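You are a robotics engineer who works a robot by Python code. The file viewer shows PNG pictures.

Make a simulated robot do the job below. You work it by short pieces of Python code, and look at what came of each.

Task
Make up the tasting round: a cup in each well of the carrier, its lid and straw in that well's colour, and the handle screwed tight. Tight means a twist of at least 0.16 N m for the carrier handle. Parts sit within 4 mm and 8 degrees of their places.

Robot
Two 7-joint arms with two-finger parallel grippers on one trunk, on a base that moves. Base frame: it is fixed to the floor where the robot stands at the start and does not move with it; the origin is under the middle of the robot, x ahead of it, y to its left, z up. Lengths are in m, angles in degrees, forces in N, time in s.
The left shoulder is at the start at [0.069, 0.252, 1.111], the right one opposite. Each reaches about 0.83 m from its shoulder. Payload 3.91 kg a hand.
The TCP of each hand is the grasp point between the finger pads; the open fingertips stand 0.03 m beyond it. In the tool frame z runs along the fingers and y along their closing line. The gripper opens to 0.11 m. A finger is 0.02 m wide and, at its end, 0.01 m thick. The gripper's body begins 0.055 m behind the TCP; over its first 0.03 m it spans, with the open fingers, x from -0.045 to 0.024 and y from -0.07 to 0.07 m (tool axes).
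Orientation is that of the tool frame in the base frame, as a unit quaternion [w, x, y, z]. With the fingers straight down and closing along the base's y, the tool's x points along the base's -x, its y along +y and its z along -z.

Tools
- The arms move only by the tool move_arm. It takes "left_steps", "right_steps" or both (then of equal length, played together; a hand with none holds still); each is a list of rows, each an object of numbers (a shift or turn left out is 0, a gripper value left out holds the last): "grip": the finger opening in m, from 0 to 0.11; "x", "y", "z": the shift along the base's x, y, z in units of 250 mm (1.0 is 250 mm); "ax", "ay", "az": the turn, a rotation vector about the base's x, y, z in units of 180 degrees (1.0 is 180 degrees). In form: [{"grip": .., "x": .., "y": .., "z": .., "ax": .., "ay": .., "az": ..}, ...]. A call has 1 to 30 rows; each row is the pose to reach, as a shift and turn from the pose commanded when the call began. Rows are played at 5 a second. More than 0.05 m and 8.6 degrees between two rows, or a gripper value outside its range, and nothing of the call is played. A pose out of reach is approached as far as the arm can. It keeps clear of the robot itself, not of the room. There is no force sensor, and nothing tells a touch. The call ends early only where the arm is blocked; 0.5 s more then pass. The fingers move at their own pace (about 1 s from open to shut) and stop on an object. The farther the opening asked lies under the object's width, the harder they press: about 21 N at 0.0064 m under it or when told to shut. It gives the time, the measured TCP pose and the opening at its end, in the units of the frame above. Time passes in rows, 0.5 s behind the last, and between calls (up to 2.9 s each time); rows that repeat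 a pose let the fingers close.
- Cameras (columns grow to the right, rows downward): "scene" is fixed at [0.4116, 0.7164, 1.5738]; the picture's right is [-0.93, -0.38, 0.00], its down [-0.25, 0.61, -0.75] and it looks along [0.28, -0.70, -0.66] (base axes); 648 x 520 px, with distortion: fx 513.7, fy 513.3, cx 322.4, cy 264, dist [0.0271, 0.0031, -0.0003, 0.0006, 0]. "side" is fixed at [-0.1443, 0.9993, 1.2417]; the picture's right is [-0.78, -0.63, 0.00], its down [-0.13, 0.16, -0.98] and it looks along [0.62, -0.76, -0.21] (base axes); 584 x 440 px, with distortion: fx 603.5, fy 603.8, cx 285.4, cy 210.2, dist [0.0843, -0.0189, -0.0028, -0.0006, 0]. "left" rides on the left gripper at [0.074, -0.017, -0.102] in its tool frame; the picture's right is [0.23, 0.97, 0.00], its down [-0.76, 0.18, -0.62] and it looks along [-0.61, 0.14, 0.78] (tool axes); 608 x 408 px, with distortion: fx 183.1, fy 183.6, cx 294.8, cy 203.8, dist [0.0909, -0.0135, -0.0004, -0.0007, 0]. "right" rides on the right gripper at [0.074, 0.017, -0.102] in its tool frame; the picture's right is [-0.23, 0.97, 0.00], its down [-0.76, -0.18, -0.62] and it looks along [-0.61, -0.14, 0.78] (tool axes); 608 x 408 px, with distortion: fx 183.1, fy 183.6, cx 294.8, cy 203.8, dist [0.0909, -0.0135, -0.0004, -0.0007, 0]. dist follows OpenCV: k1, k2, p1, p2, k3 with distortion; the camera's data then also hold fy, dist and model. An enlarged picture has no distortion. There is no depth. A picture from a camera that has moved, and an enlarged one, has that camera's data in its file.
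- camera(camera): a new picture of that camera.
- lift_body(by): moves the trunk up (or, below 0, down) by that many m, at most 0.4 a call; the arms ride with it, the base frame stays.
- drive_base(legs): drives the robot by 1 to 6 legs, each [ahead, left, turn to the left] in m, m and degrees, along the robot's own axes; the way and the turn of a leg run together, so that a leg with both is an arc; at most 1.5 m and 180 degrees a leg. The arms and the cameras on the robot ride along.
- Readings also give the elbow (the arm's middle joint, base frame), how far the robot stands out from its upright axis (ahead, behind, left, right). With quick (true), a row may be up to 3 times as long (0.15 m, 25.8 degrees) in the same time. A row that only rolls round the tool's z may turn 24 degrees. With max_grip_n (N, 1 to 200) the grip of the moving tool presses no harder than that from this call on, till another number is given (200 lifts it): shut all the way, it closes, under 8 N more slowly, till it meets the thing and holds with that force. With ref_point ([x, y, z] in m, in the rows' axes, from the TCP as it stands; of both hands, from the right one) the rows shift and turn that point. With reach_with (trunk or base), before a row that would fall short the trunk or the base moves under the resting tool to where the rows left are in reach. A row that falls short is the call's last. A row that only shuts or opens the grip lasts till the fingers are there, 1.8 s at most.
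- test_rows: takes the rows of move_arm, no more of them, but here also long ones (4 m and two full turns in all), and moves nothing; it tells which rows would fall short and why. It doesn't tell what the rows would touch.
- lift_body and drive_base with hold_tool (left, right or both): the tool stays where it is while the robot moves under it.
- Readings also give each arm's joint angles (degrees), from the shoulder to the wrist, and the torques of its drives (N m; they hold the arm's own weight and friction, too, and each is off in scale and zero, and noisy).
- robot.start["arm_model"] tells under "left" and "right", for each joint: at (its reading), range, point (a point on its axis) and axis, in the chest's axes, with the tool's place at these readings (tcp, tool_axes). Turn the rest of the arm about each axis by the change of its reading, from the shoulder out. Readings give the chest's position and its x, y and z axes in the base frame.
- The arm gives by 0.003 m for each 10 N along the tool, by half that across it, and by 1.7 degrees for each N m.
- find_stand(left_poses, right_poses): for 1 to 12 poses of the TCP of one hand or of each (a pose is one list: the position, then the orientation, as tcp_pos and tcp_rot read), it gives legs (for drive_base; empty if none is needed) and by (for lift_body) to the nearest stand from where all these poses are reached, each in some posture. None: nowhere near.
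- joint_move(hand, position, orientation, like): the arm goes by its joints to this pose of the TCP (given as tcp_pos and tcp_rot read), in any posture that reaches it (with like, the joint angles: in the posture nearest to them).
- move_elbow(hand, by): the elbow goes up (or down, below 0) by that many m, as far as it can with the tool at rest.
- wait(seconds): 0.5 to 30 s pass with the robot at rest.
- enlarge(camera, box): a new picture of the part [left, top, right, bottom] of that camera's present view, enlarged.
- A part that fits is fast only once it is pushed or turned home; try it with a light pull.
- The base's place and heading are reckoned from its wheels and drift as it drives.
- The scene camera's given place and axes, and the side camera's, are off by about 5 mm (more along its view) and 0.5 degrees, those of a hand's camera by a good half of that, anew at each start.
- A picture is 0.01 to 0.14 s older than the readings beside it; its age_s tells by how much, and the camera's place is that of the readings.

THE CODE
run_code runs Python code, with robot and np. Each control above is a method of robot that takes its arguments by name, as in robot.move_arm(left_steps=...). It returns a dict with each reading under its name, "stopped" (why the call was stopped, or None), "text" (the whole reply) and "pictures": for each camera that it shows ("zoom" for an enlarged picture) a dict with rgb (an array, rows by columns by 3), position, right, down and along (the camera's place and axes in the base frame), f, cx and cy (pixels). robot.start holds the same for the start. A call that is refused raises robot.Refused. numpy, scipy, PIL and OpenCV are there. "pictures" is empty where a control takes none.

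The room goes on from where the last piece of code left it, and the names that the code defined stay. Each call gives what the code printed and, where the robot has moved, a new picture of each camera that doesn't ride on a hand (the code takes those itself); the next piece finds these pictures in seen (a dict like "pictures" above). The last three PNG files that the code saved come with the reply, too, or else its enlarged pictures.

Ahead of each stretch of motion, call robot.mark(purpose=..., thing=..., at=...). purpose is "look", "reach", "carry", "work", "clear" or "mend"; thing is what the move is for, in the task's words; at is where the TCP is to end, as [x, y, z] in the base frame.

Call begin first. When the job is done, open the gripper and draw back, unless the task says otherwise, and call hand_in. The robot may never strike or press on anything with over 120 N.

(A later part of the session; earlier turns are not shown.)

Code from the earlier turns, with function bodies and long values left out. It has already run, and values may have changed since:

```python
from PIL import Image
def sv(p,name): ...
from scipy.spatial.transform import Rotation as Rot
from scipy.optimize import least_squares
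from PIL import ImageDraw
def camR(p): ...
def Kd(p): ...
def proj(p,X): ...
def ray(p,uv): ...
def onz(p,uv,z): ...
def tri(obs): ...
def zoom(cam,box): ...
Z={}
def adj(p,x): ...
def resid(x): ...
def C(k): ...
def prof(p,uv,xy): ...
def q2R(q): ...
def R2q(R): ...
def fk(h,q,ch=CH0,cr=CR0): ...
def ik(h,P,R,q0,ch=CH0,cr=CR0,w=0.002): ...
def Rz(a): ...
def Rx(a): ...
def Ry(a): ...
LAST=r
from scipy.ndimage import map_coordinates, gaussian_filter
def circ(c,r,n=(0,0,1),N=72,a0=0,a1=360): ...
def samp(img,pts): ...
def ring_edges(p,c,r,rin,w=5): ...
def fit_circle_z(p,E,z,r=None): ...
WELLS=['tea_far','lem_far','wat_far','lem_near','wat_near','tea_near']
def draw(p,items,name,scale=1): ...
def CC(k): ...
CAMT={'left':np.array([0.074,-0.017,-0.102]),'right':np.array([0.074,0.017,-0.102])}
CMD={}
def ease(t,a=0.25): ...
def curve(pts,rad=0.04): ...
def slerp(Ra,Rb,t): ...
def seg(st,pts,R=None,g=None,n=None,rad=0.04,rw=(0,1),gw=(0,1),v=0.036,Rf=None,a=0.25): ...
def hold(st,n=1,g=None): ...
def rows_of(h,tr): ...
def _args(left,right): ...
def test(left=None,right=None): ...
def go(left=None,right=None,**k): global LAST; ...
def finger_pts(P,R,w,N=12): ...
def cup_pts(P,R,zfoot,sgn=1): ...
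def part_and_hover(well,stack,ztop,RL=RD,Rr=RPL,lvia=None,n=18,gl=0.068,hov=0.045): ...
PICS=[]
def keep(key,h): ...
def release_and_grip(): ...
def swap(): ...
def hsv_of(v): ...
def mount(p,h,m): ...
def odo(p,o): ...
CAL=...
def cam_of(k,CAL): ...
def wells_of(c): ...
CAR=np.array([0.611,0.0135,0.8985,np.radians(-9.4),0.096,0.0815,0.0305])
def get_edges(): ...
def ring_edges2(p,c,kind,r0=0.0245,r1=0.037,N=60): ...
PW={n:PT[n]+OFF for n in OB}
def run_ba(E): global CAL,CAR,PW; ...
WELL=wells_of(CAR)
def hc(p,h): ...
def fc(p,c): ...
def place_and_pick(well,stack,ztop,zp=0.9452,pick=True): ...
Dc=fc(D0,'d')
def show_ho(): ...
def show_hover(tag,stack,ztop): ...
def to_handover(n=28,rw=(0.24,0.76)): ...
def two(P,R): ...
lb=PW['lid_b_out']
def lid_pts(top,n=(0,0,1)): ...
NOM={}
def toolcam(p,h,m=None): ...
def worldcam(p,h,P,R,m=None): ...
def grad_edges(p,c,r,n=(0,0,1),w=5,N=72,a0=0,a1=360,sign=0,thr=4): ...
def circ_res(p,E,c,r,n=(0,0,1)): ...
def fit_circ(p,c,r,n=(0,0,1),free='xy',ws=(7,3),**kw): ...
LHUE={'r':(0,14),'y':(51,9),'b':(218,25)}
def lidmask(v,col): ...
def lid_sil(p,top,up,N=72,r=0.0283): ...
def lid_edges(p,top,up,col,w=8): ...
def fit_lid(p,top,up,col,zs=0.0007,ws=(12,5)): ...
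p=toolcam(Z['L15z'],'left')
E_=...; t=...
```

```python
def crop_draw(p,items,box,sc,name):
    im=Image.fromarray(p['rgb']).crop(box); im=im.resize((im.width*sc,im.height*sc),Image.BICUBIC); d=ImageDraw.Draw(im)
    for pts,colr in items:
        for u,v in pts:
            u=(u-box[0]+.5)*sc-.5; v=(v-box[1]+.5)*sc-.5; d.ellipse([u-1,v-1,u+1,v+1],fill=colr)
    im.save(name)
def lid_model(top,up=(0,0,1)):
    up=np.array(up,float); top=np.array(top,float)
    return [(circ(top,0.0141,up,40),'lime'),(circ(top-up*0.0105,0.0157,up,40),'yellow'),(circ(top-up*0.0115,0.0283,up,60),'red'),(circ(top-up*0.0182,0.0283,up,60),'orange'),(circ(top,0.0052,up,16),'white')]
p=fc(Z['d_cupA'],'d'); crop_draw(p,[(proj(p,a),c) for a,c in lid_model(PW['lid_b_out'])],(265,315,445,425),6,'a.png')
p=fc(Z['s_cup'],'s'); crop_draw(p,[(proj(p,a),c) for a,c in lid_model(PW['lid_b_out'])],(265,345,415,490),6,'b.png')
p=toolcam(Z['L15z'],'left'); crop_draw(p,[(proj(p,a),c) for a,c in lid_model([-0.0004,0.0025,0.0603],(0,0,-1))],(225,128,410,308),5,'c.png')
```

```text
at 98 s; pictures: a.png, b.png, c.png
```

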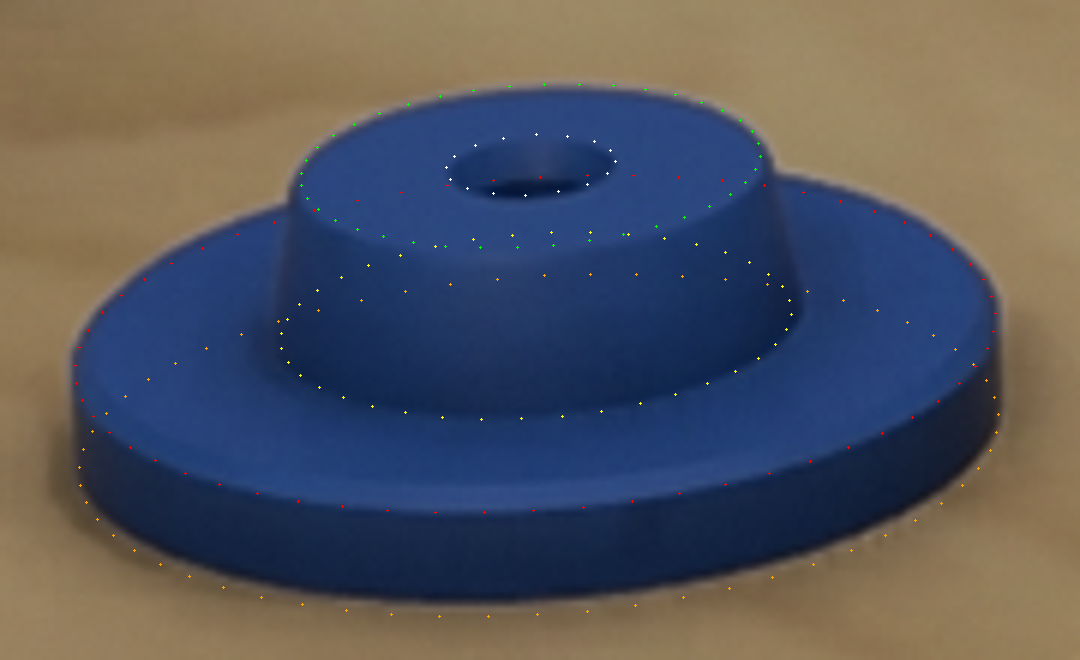

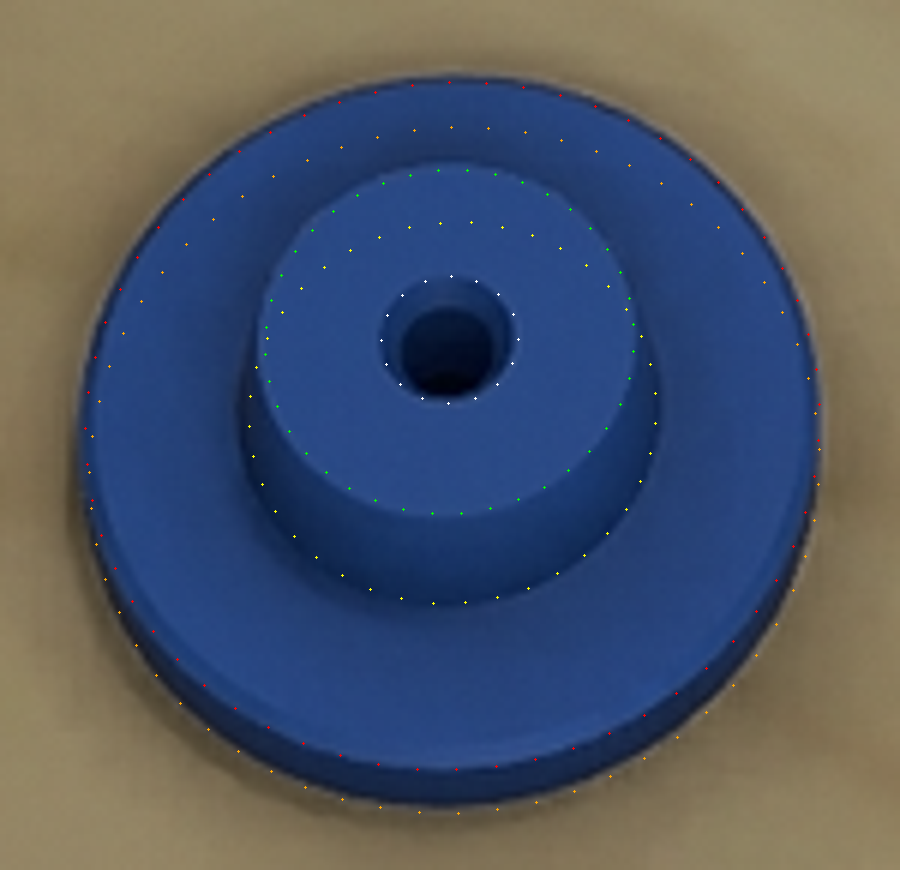

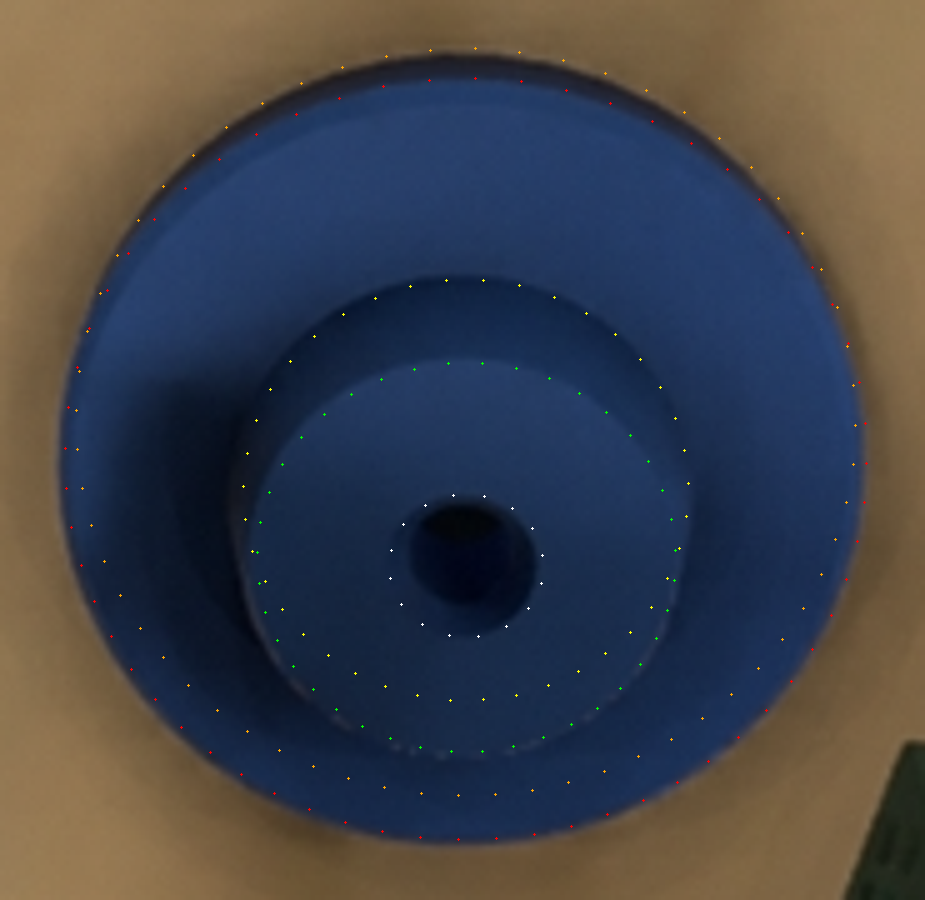

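```python
LR=0.0285; LZ1=0.0115; LZ2=0.0172
def fit_lid(p,top,up,col,zs=0.0007,ws=(12,5),tilt=False):
    top=np.array(top,float); up=np.array(up,float); z0=top[2]
    for w in ws:
        # far side: colour edge of the flange's top; near side: the skirt's foot
        E_,nr=lid_edges(p,top+up*0.0015,up,col,w); Ef=E_[~nr]
        En=grad_edges(p,top-up*LZ2,LR,up,w=min(w,8),N=72,thr=5)
        if len(En):
            v=ray(p,En); o=np.array(p['position']); c=top-up*LZ2; Q=o+v*(((c-o)@up)/(v@up))[:,None]
            d=(Q-c)/LR; En=En[np.sum(d*(o-Q),1)>0.008]
        def f(x):
            t=top+x; o=[]
            if len(En): o.append(circ_res(p,En,t-up*LZ2,LR,up))
            if len(Ef): o.append(circ_res(p,Ef,t-up*LZ1,LR,up))
            return np.concatenate(o)
        s=least_squares(lambda x:np.r_[f(x),(top[2]+x[2]-z0)/zs*np.ones(16)*0.25],np.zeros(3),loss='soft_l1',f_scale=0.5,x_scale=0.001)
        res=f(s.x); top=top+s.x
    return top,np.r_[En,Ef],np.median(abs(res))
def lid_pts(top,up=(0,0,1)):
    up=np.array(up,float); top=np.array(top,float)
    return np.r_[circ(top,0.0145,up,30),circ(top-up*LZ1,LR,up,50),circ(top,0.0052,up,10)]
p=toolcam(Z['L15z'],'left')
t,E_,m=fit_lid(p,[0,0,0.0603],[0,0,-1],'b'); print(t,len(E_),m)
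for k,n,col in[('s_cup','lid_b_out','b'),('s_cup','lid_b_in','b'),('s_lid','lid_r_near','r'),('s_lid','lid_y_near','y'),('s_str','lid_r_far','r'),('s_str','lid_y_far','y')]:
    t2,E2,m=fit_lid(fc(Z[k],'s'),PW[n],[0,0,1],col,0.0001); print(n,((t2-PW[n])*1000).round(1),len(E2),round(m,2))
PL,RL,_=CMD['left']; L=PL+RL@t; print(L)
tl=seg(CMD['left'],[[L[0],L[1],0.925],[L[0],L[1],0.9013]],g=0.046,n=7,a=0.35,rad=0.008); tl+=hold(tl[-1],1)
_,tr=place_and_pick('tea_near',None,None,zp=0.9463,pick=False)
r=go(tl,tr)
Z['L16z']=zoom('left',[200,70,380,220]); sv(Z['L16z'],'a.png'); sv(zoom('side',[140,265,237,338]),'b.png')
print(fit_lid(toolcam(Z['L16z'],'left'),[0,0,0.021],[0,0,-1],'b',0.002)[::2])
```

```text
[-0.0008  0.0022  0.0606] 69 0.0694700561921061
lid_b_out [ 0.4 -0.2  0. ] 71 0.21
lid_b_in [ 0.7 -0.3  0. ] 72 0.16
lid_r_near [ 0.2 -0.4  0. ] 72 0.3
lid_y_near [ 0.3 -1.   0. ] 68 0.68
lid_r_far [ 0.6 -0.7  0. ] 72 0.27
lid_y_far [ 0.8 -1.1  0. ] 69 0.43
[0.5828 0.3703 0.8799]
t 100.1 stopped None
  left [0.5833 0.3712 0.9022] err mm [0.5 0.9 0.9] deg [ 0.2 -0.1  0.1] w 0.0456 elb [0.353, 0.5721, 1.0499] q [82.6, 67.4, -53.2, 119.2, 80.0, -99.2, 46.6] tq [13.68, 6.7, 7.69, 1.72, 0.3, 0.06, 0.04]
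  right [ 0.5491 -0.062   0.9469] err mm [-0.9 -0.3  0.6] deg [ 0.1 -0.2  0.3] w 0.0515 elb [0.523, -0.3666, 1.1024] q [114.1, 29.4, -82.7, 120.8, 89.5, -96.2, 1.1] tq [17.43, -0.8, 8.06, -1.33, 0.0, -0.08, 0.17]
(array([-0.    , -0.0002,  0.0216]), np.float64(0.17640499796678943))
at 100 s; pictures: scene, side, a.png, b.png
```

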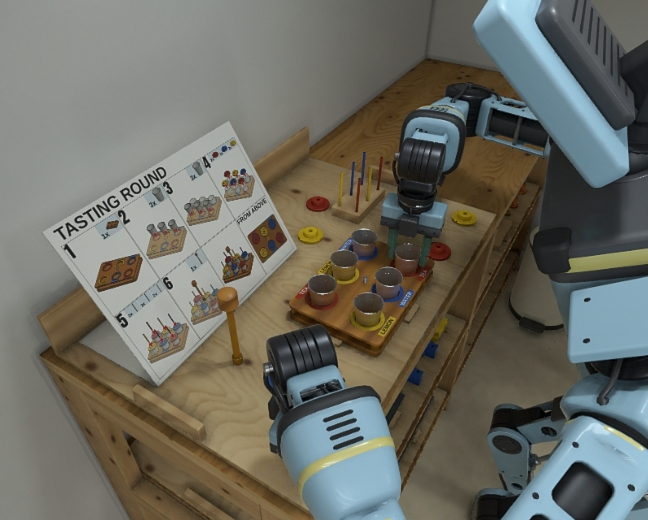

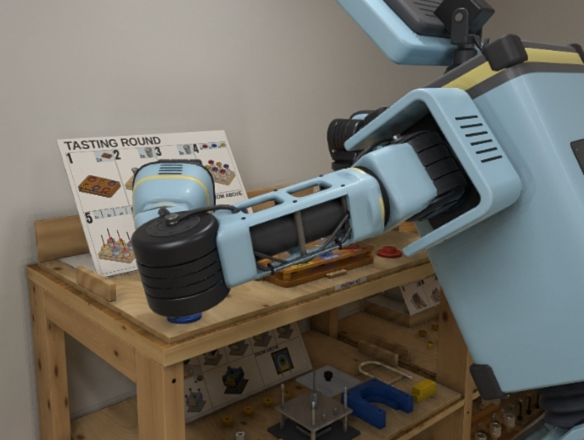

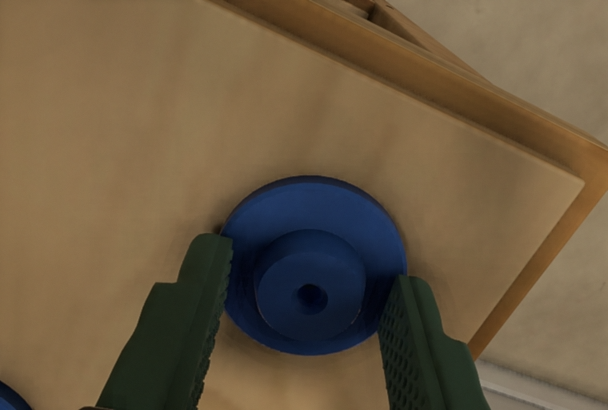

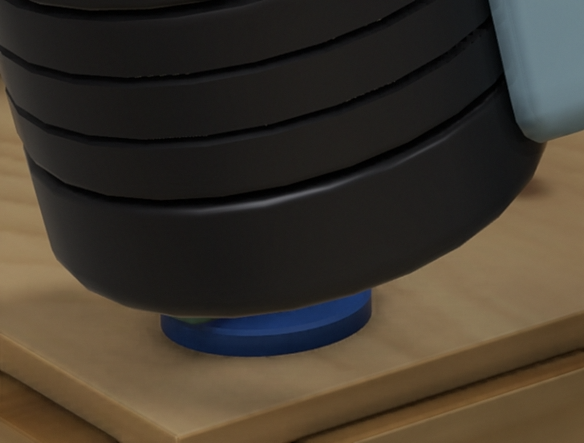

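```python
robot.mark(purpose='reach',thing='blue lid',at=CMD['left'][0].tolist())
r=go(hold(CMD['left'],1,g=0.0),hold(CMD['right'],1,g=0.068),max_grip_n=21)
assert 0.026<r['left_width']<0.034
Z['L17z']=zoom('left',[200,70,380,220]); print(fit_lid(toolcam(Z['L17z'],'left'),[0,0,0.021],[0,0,-1],'b',0.002)[::2])
Z['s17']=zoom('scene',[290,205,440,345]); p=fc(Z['s17'],'s')
draw(p,[(proj(p,circ(WELL[w]*[1,1,0]+[0,0,0.9365],0.0262)),'lime') for w in WELLS],'c.png',2)
w=WELL['wat_near']; lr=PW['lid_r_near']
robot.mark(purpose='carry',thing='blue lid',at=[float(w[0]),float(w[1]),0.972])
PL=CMD['left'][0]; PR=CMD['right'][0]
tl=seg(CMD['left'],[[PL[0],PL[1],1.02],[w[0],w[1]+0.002,1.04],[w[0],w[1]+0.002,0.997]],n=20,rad=[0.09,0.04])
tr=seg(CMD['right'],[[PR[0],PR[1],1.01],[lr[0],lr[1],1.01],[lr[0],lr[1],0.9405]],g=0.05,gw=(0.35,0.8),n=13,rad=[0.035,0.05])
r=go(tl,tr)
Z['L18z']=zoom('left',[170,40,440,240]); keep('L18z','left'); Z['L18']=robot.camera(camera='left')['pictures']['left']; keep('L18','left')
Z['R18z']=zoom('right',[210,70,390,220]); keep('R18z','right')
p=worldcam(Z['L18z'],'left',*CMD['left'][:2]); draw(p,[(proj(p,circ(WELL[w],0.0308)),'red') for w in WELLS]+[(proj(p,circ(WELL[w]*[1,1,0]+[0,0,0.9365],0.0262)),'lime') for w in WELLS],'a.png',2)
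sv(Z['R18z'],'b.png')
```

```text
t 100.9 stopped None
  left [0.5833 0.3711 0.9024] err mm [0.5 0.8 1.1] deg [ 0.2 -0.1  0.1] w 0.0295 elb [0.353, 0.5721, 1.0499] q [82.5, 67.4, -53.2, 119.2, 80.0, -99.2, 46.6] tq [13.18, 7.07, 7.89, 1.65, 0.23, 0.15, 0.04]
  right [ 0.5491 -0.0621  0.947 ] err mm [-0.9 -0.4  0.7] deg [ 0.1 -0.2  0.3] w 0.0681 elb [0.523, -0.3666, 1.1024] q [114.1, 29.4, -82.7, 120.8, 89.5, -96.3, 1.1] tq [16.68, -1.11, 7.47, -1.39, -0.05, -0.01, 0.17]
(array([ 0.0001, -0.0004,  0.0216]), np.float64(0.1022284994395332))
t 105.2 stopped None
  left [0.5627 0.0217 0.9989] err mm [-0.6  0.7  1.9] deg [ 0.2 -0.1  0.1] w 0.0295 elb [0.5488, 0.3256, 1.1562] q [121.3, 14.4, -84.3, 106.7, 95.6, -95.6, 92.7] tq [18.33, 0.82, 8.25, 0.46, 0.22, 0.18, 0.08]
  right [ 0.5048 -0.1743  0.9407] err mm [-0.3  0.4  0.2] deg [0.2 0.1 0.2] w 0.0505 elb [0.4444, -0.4781, 1.0977] q [107.4, 52.4, -79.2, 137.1, 87.9, -96.1, -6.1] tq [14.21, 0.14, 6.28, -0.74, -0.06, -0.02, 0.16]
at 105 s; pictures: scene, side, c.png, a.png, b.png
```

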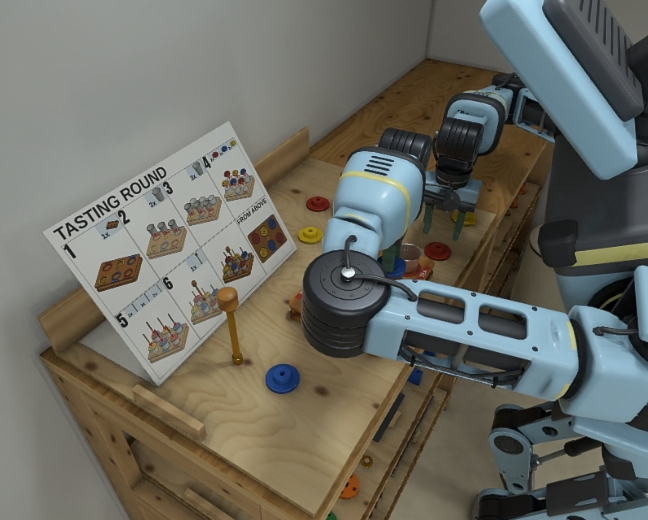

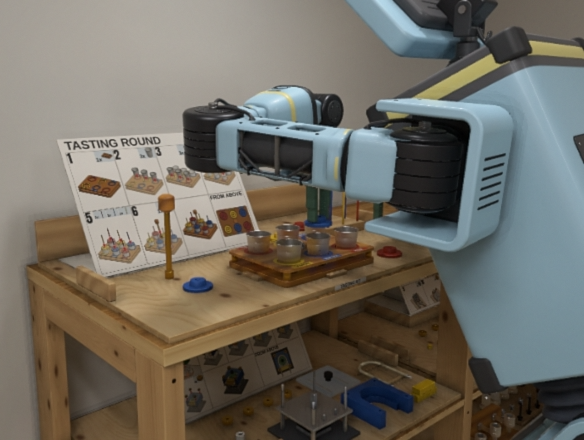

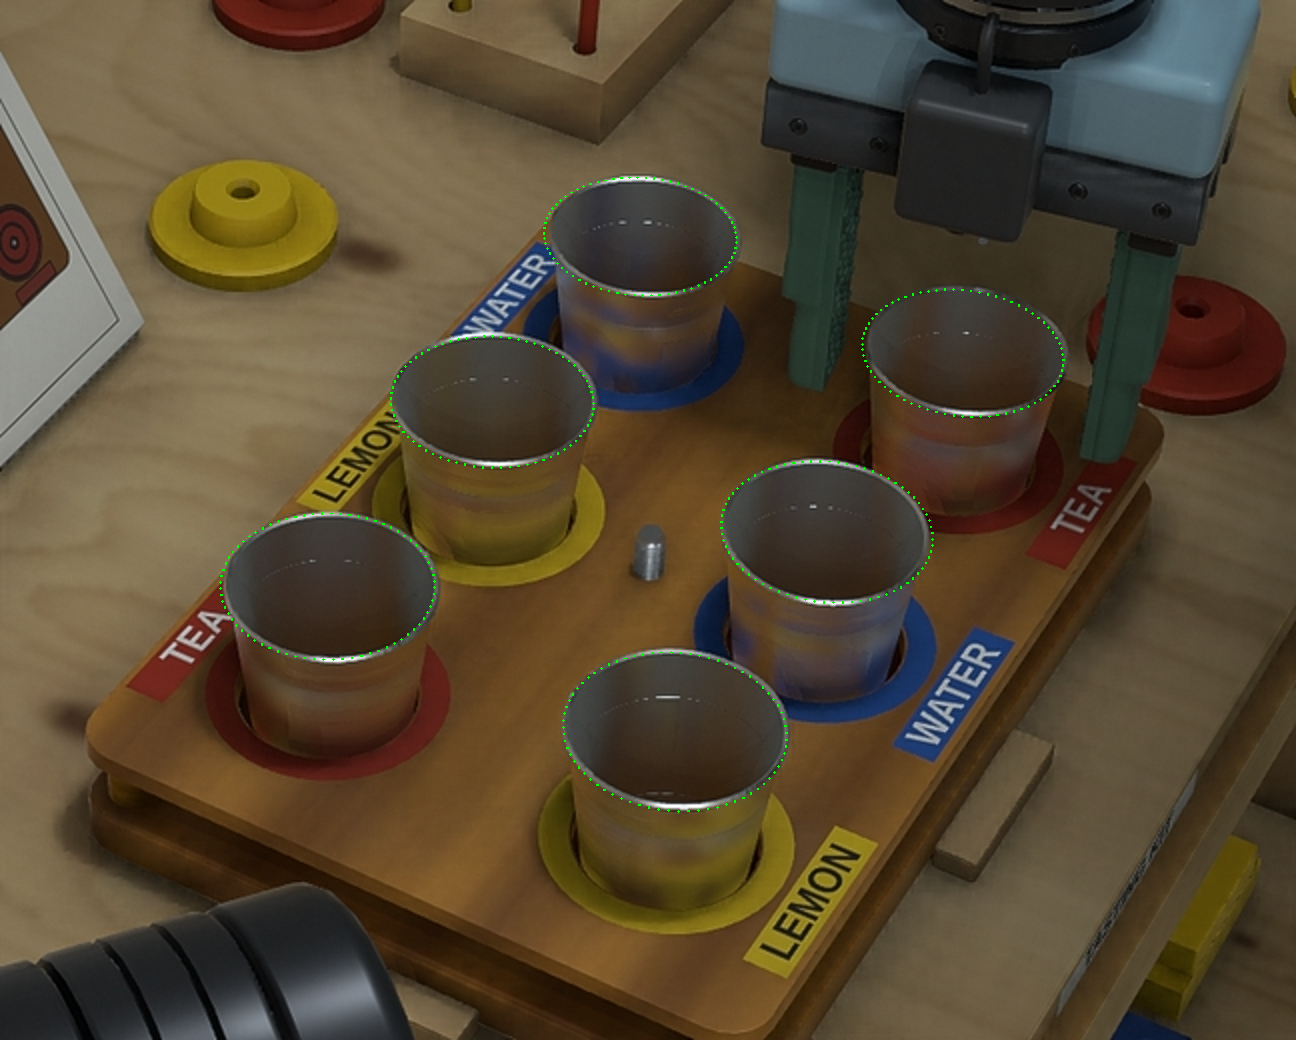

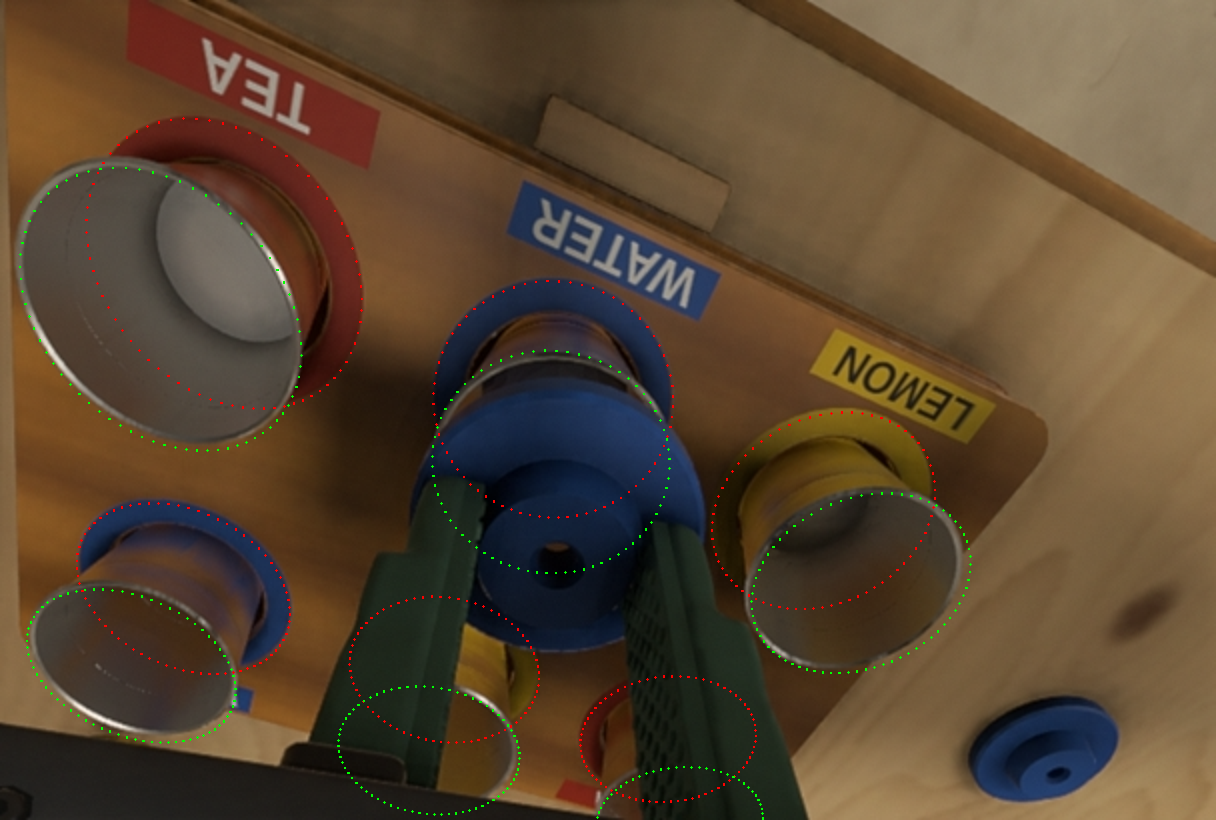

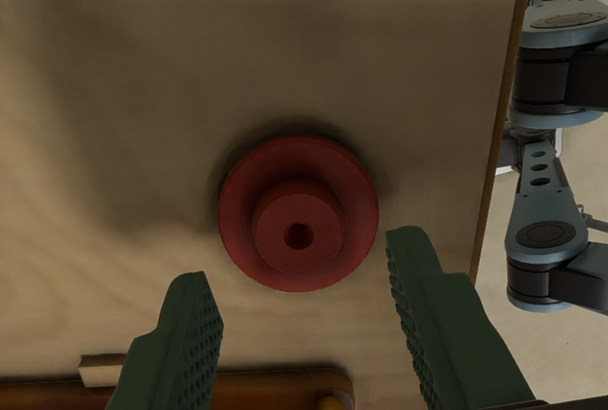

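```python
def ridge_edges(p,c,r,w=5,N=72,thr=6,a0=0,a1=360):
    img=p['rgb'].astype(float); mn=gaussian_filter(img.min(2),0.6)[...,None]; H,W=img.shape[:2]
    C3=circ(c,r,(0,0,1),N,a0,a1); P=proj(p,C3); T=proj(p,C3+np.cross((0,0,1),C3-c)*0.01)-P
    Nn=np.c_[T[:,1],-T[:,0]]; Nn/=np.linalg.norm(Nn,axis=1)[:,None]; s=np.arange(-w-3,w+3.01,0.25); out=[]
    for a,nn in zip(P,Nn):
        if not(w+4<a[0]<W-w-5 and w+4<a[1]<H-w-5): continue
        v=samp(mn,a+np.outer(s,nn))[:,0]; g=np.minimum(v[12:-12]-v[:-24],v[12:-12]-v[24:]); j=np.argmax(g)
        if g[j]<thr or j<3 or j>len(g)-4: continue
        ww=np.maximum(g[j-3:j+4],0)**2; out.append(a+nn*(ww@s[12+j-3:12+j+4])/ww.sum())
    return np.array(out).reshape(-1,2)
def locate(h,pics,skip=()):
    """tool pose from the well rings seen in the hand camera's pictures"""
    P,R=CMD[h][0].copy(),CMD[h][1].copy(); P0=0.5*(P+np.array(LAST[h+'_tcp_pos'])); R0_=q2R(LAST[h+'_tcp_rot']); P,R=P0,R0_
    for it in range(2):
        E_=[(p,w,ring_edges2(worldcam(p,h,P,R),WELL[w],w[:3],N=90)) for p in pics for w in WELLS if w not in skip]; E_=[e for e in E_ if len(e[2])>=6]
        def pose(x): return P0+x[:3],Rot.from_rotvec(x[3:]).as_matrix()@R0_
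        def f(x):
            return np.concatenate([circ_res(worldcam(p,h,*pose(x)),e,WELL[w],CAR[6])/0.8 for p,w,e in E_]+[x[:3]/0.002,x[3:]/np.radians(0.08)]*1)
        s=least_squares(f,np.zeros(6),loss='soft_l1',x_scale=0.001); P,R=pose(s.x)
    print('locate',h,'n',[len(e[2]) for e in E_],'pose-cmd',((P-CMD[h][0])*1000).round(2),np.degrees(Rot.from_matrix(R@CMD[h][1].T).as_rotvec()).round(2),'med',np.median(abs(s.fun)).round(2))
    return P,R
PL,RL=locate('left',[Z['L18z'],Z['L18']])
Z['d18']=zoom('side',[238,195,368,285])
cams_=[worldcam(Z['L18z'],'left',PL,RL),fc(Z['s17'],'s'),fc(Z['d18'],'d')]
CUP={w:WELL[w]*[1,1,0]+[0,0,0.9355] for w in WELLS}; rr=0.0256
for it,ww in enumerate((4,2.5)):
    EE=[(p,w,ridge_edges(p,CUP[w],rr,ww)) for p in cams_[:2] for w in WELLS]; EE=[e for e in EE if len(e[2])>5]
    def un(x): return {w:np.r_[x[2*i:2*i+2],x[12]] for i,w in enumerate(WELLS)},x[13]
    def f(x):
        c,r=un(x); return np.concatenate([circ_res(p,e,c[w],r) for p,w,e in EE])
    s=least_squares(f,np.r_[np.concatenate([CUP[w][:2] for w in WELLS]),CUP[WELLS[0]][2],rr],loss='cauchy',f_scale=0.5,x_scale=0.001); CUP,rr=un(s.x)
print(rr,np.median(abs(s.fun)))
for w in WELLS: print(w,CUP[w],((CUP[w]-WELL[w])*1000).round(1))
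for p,n in zip(cams_,'abc'): draw(p,[(e,'red') for q,w,e in EE if q is p]+[(proj(p,circ(CUP[w],rr,N=36)),'lime') for w in WELLS],n+'.png',2)
print('lid in hand',fit_lid(toolcam(Z['L18z'],'left'),[0,0,0.0216],[0,0,-1],'b',0.002,ws=(5,3))[::2])
```

```text
locate left n [22, 9, 58, 16, 28, 29, 17, 6, 54, 13, 33, 30] pose-cmd [-0.03 -0.04  2.56] [ 0.25 -0.11  0.05] med 0.18
0.02581839798433898 0.34253840476616404
tea_far [0.6702 0.0841 0.9368] [-0.8  0.1 37. ]
lem_far [0.6576 0.0024 0.9368] [-0. -1. 37.]
wat_far [ 0.6436 -0.0771  0.9368] [-0.7  0.1 37. ]
lem_near [0.5769 0.0988 0.9368] [ 0.3 -0.7 37. ]
wat_near [0.5644 0.0198 0.9368] [ 1.   0.8 37. ]
tea_near [ 0.5493 -0.0625  0.9368] [-0.7 -0.8 37. ]
lid in hand (array([ 0.0003, -0.0003,  0.0213]), np.float64(0.16135716281947815))
at 105 s; pictures: a.png, b.png, c.png
```

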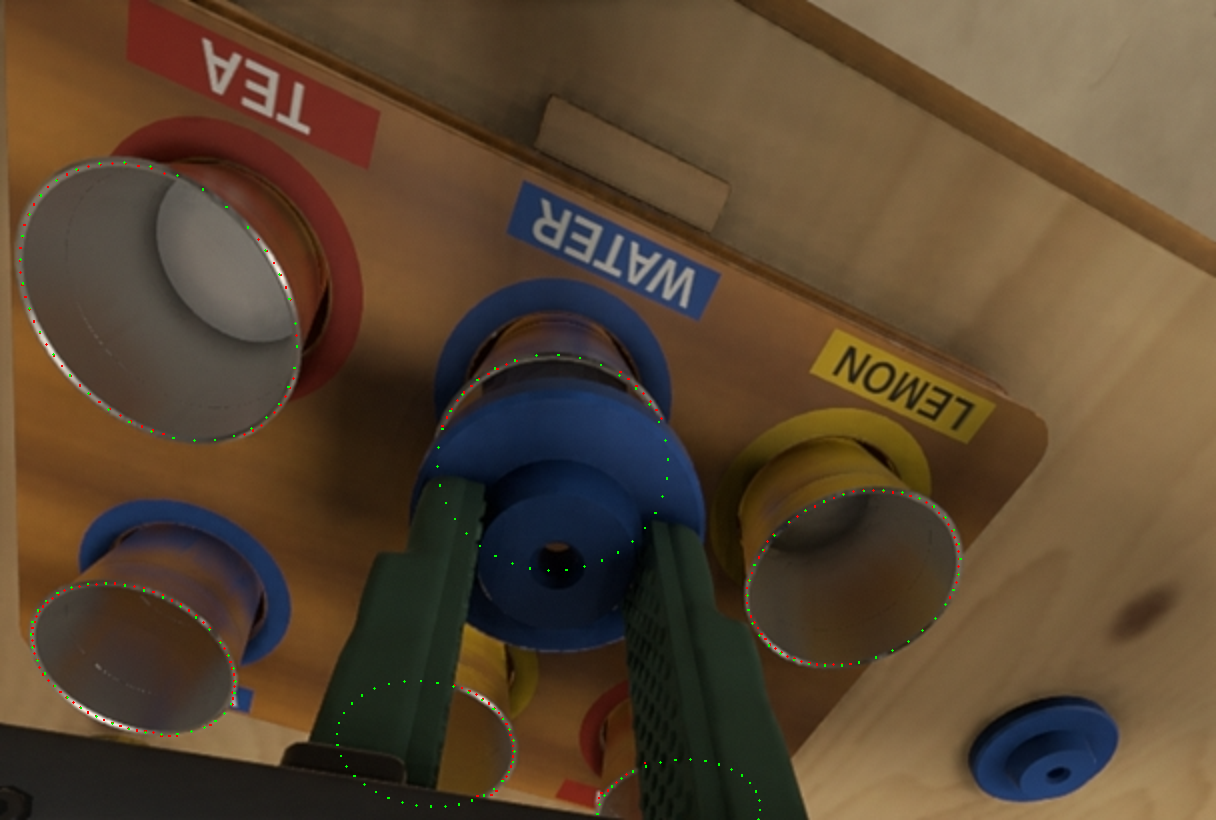

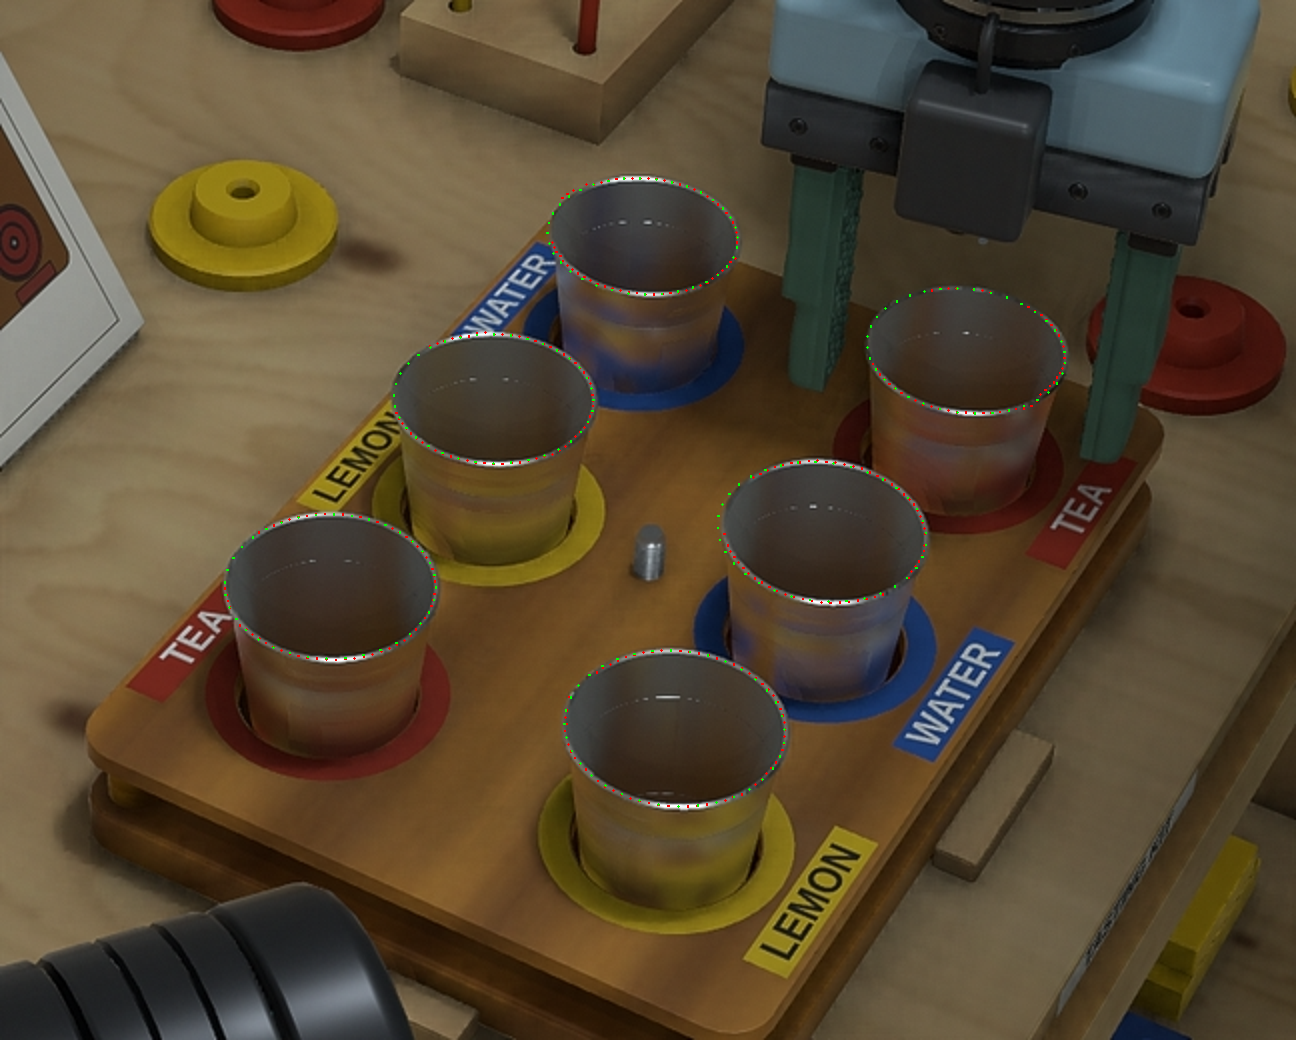

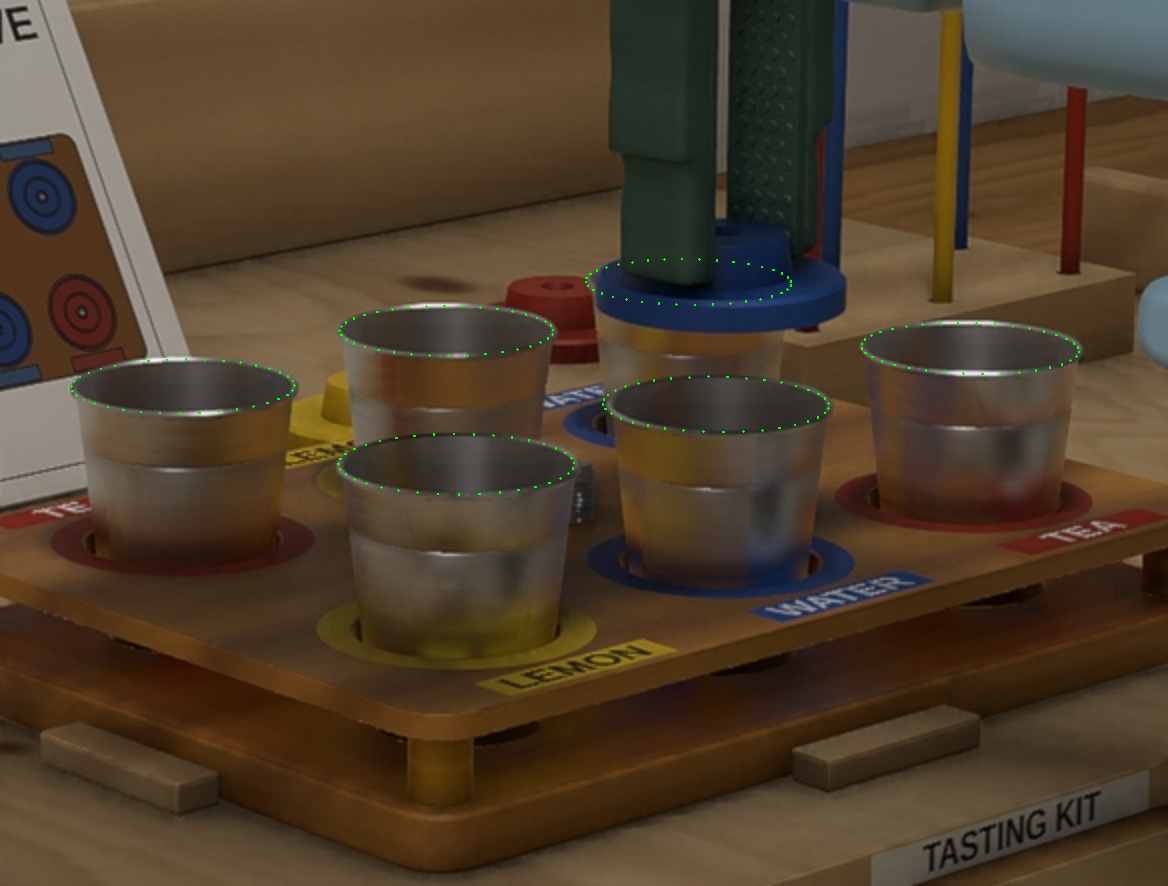

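```python
def lid_on_table(h,key,col,ztop=0.8805):
    p=toolcam(Z[key],h); P,R,_=CMD[h]
    t,E_,m=fit_lid(p,[0,0,P[2]-ztop],[0,0,-1],col,0.0012); print('lid in tool',t,len(E_),round(m,2))
    return P+R@t
def lid_descend(h,L,n=7):
    tr=seg(CMD[h],[[L[0],L[1],L[2]+0.043],[L[0],L[1],L[2]+0.0208]],g=0.046,n=n,a=0.35,rad=0.008); return tr+hold(tr[-1],1)
Lr=lid_on_table('right','R18z','r'); print(Lr)
t=np.array([0.0003,-0.0003,0.0213]); lidc=PL+RL@t; d=CUP['wat_near']-lidc; print(d)
tgt=CMD['left'][0]+[d[0],d[1],(0.9373-0.003)-(lidc[2]-LZ2)]; print(tgt)
tl=seg(CMD['left'],[tgt+[0,0,0.014],tgt],n=8,a=0.4,rad=0.005)
r=go(tl,lid_descend('right',Lr))
def side_lid(w,name='a.png',ztop=0.951,box=None):
    c=proj(Dc,CUP[w])[0]; k=zoom('side',box or [c[0]-48,c[1]-42,c[0]+49,c[1]+31]); p=fc(k,'d')
    top=CUP[w]*[1,1,0]+[0,0,ztop]
    draw(p,[(proj(p,circ(top-[0,0,LZ2],LR,N=40)),'lime'),(proj(p,circ(top,0.0145,N=20)),'lime')],name,2); return k
Z['d19']=side_lid('wat_near')
Z['L19z']=zoom('left',[200,70,380,220]); sv(Z['L19z'],'b.png')
print('lid in hand',fit_lid(toolcam(Z['L19z'],'left'),[0,0,0.0216],[0,0,-1],'b',0.002,ws=(5,3))[::2])
Z['R19z']=zoom('right',[210,70,390,220]); print('right lid',fit_lid(toolcam(Z['R19z'],'right'),[0,0,0.021],[0,0,-1],'r',0.002)[::2])
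```

```text
lid in tool [-0.0008  0.0002  0.0612] 69 0.72
[ 0.5049 -0.1738  0.8793]
[ 0.0013 -0.0009 -0.0414]
[0.5646 0.02   0.9702]
t 107.2 stopped None
  left [0.5646 0.0197 0.9706] err mm [-0.  -0.3  0.4] deg [ 0.2 -0.1  0.1] w 0.0295 elb [0.549, 0.3257, 1.142] q [118.7, 14.4, -86.3, 106.9, 92.3, -93.7, 92.6] tq [18.4, 1.21, 8.46, 0.21, 0.3, 0.13, 0.04]
  right [ 0.5041 -0.1749  0.8992] err mm [-0.8 -1.1 -0.9] deg [ 0.2 -0.   0.2] w 0.0463 elb [0.4404, -0.475, 1.0743] q [102.3, 52.3, -82.5, 136.6, 80.4, -93.3, -6.7] tq [13.95, -0.09, 6.9, 0.16, -0.09, 0.0, 0.13]
lid in hand (array([ 0.0003, -0.0004,  0.0214]), np.float64(0.2274350015031235))
right lid (array([-0.0012, -0.0005,  0.0223]), np.float64(0.4528475734886798))
at 107 s; pictures: scene, side, a.png, b.png
```

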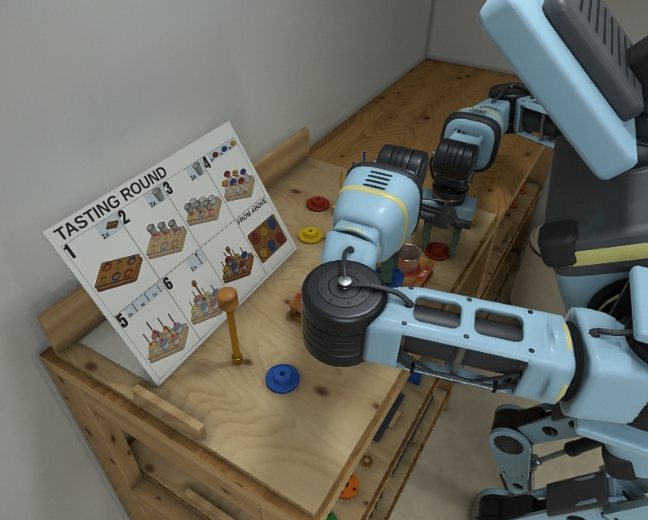

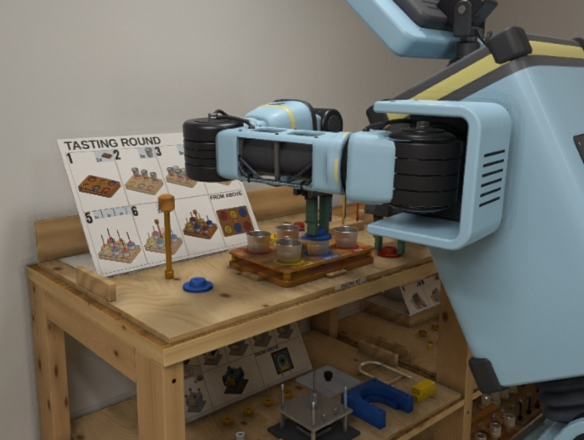

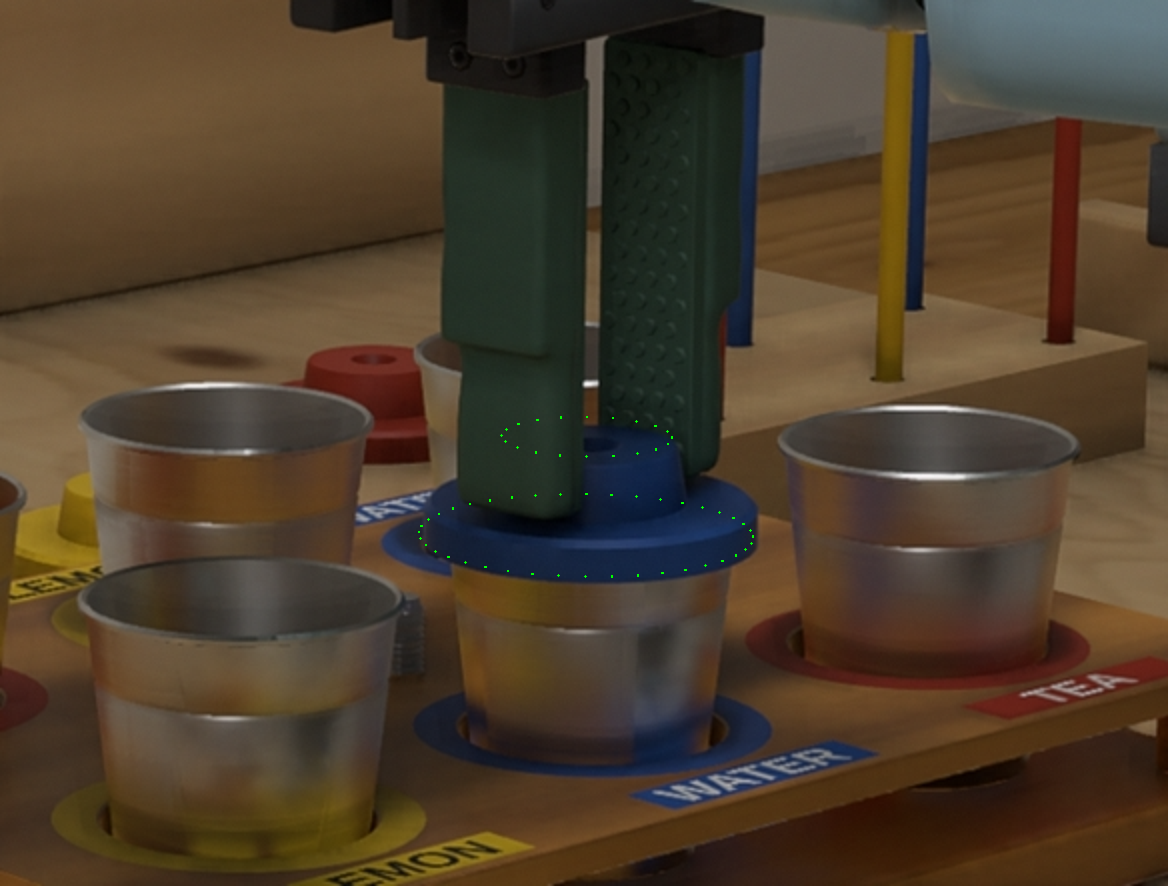

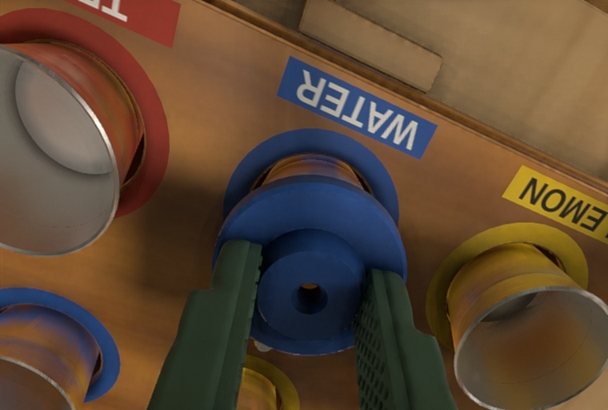

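```python
robot.mark(purpose='work',thing='blue lid',at=(CMD['left'][0]-[0,0,0.005]).tolist())
tl=seg(CMD['left'],[CMD['left'][0]-[0,0,0.005]],n=3); tl+=hold(tl[-1],2)
r=go(tl,hold(CMD['right'],5,g=0.0),max_grip_n=21)
Z['d20']=side_lid('wat_near',ztop=0.949)
Z['L20z']=zoom('left',[200,70,380,220]); sv(Z['L20z'],'b.png')
print('lid in hand',fit_lid(toolcam(Z['L20z'],'left'),[0,0,0.0216],[0,0,-1],'b',0.002,ws=(5,3))[::2])
Z['R20z']=zoom('right',[210,70,390,220]); t,E_,m=fit_lid(toolcam(Z['R20z'],'right'),[0,0,0.021],[0,0,-1],'r',0.002); print(t,m)
p=toolcam(Z['R20z'],'right'); crop_draw(p,[(E_,'lime'),(proj(p,lid_pts(t,(0,0,-1))),'white')],(170,150,430,390),4,'c.png')
```

```text
t 108.2 stopped None
  left [0.5642 0.0197 0.9704] err mm [-0.4 -0.3  5.2] deg [ 0.2 -0.2  0.1] w 0.0295 elb [0.549, 0.3257, 1.142] q [118.6, 14.3, -86.3, 106.9, 92.2, -93.7, 92.6] tq [14.7, 0.77, 4.98, 0.56, 0.18, 0.35, 0.05]
  right [ 0.504  -0.1739  0.9005] err mm [-0.9 -0.1  0.4] deg [ 0.2 -0.   0.2] w 0.0298 elb [0.4417, -0.4782, 1.0756] q [102.3, 52.3, -82.5, 136.6, 80.4, -93.3, -6.7] tq [13.85, 0.48, 6.64, -0.1, -0.04, -0.08, 0.21]
lid in hand (array([ 0.0002, -0.0004,  0.0214]), np.float64(0.22082956490064914))
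[-0.0009 -0.0005  0.0223] 0.9502181664479111
at 108 s; pictures: scene, side, a.png, b.png, c.png
```

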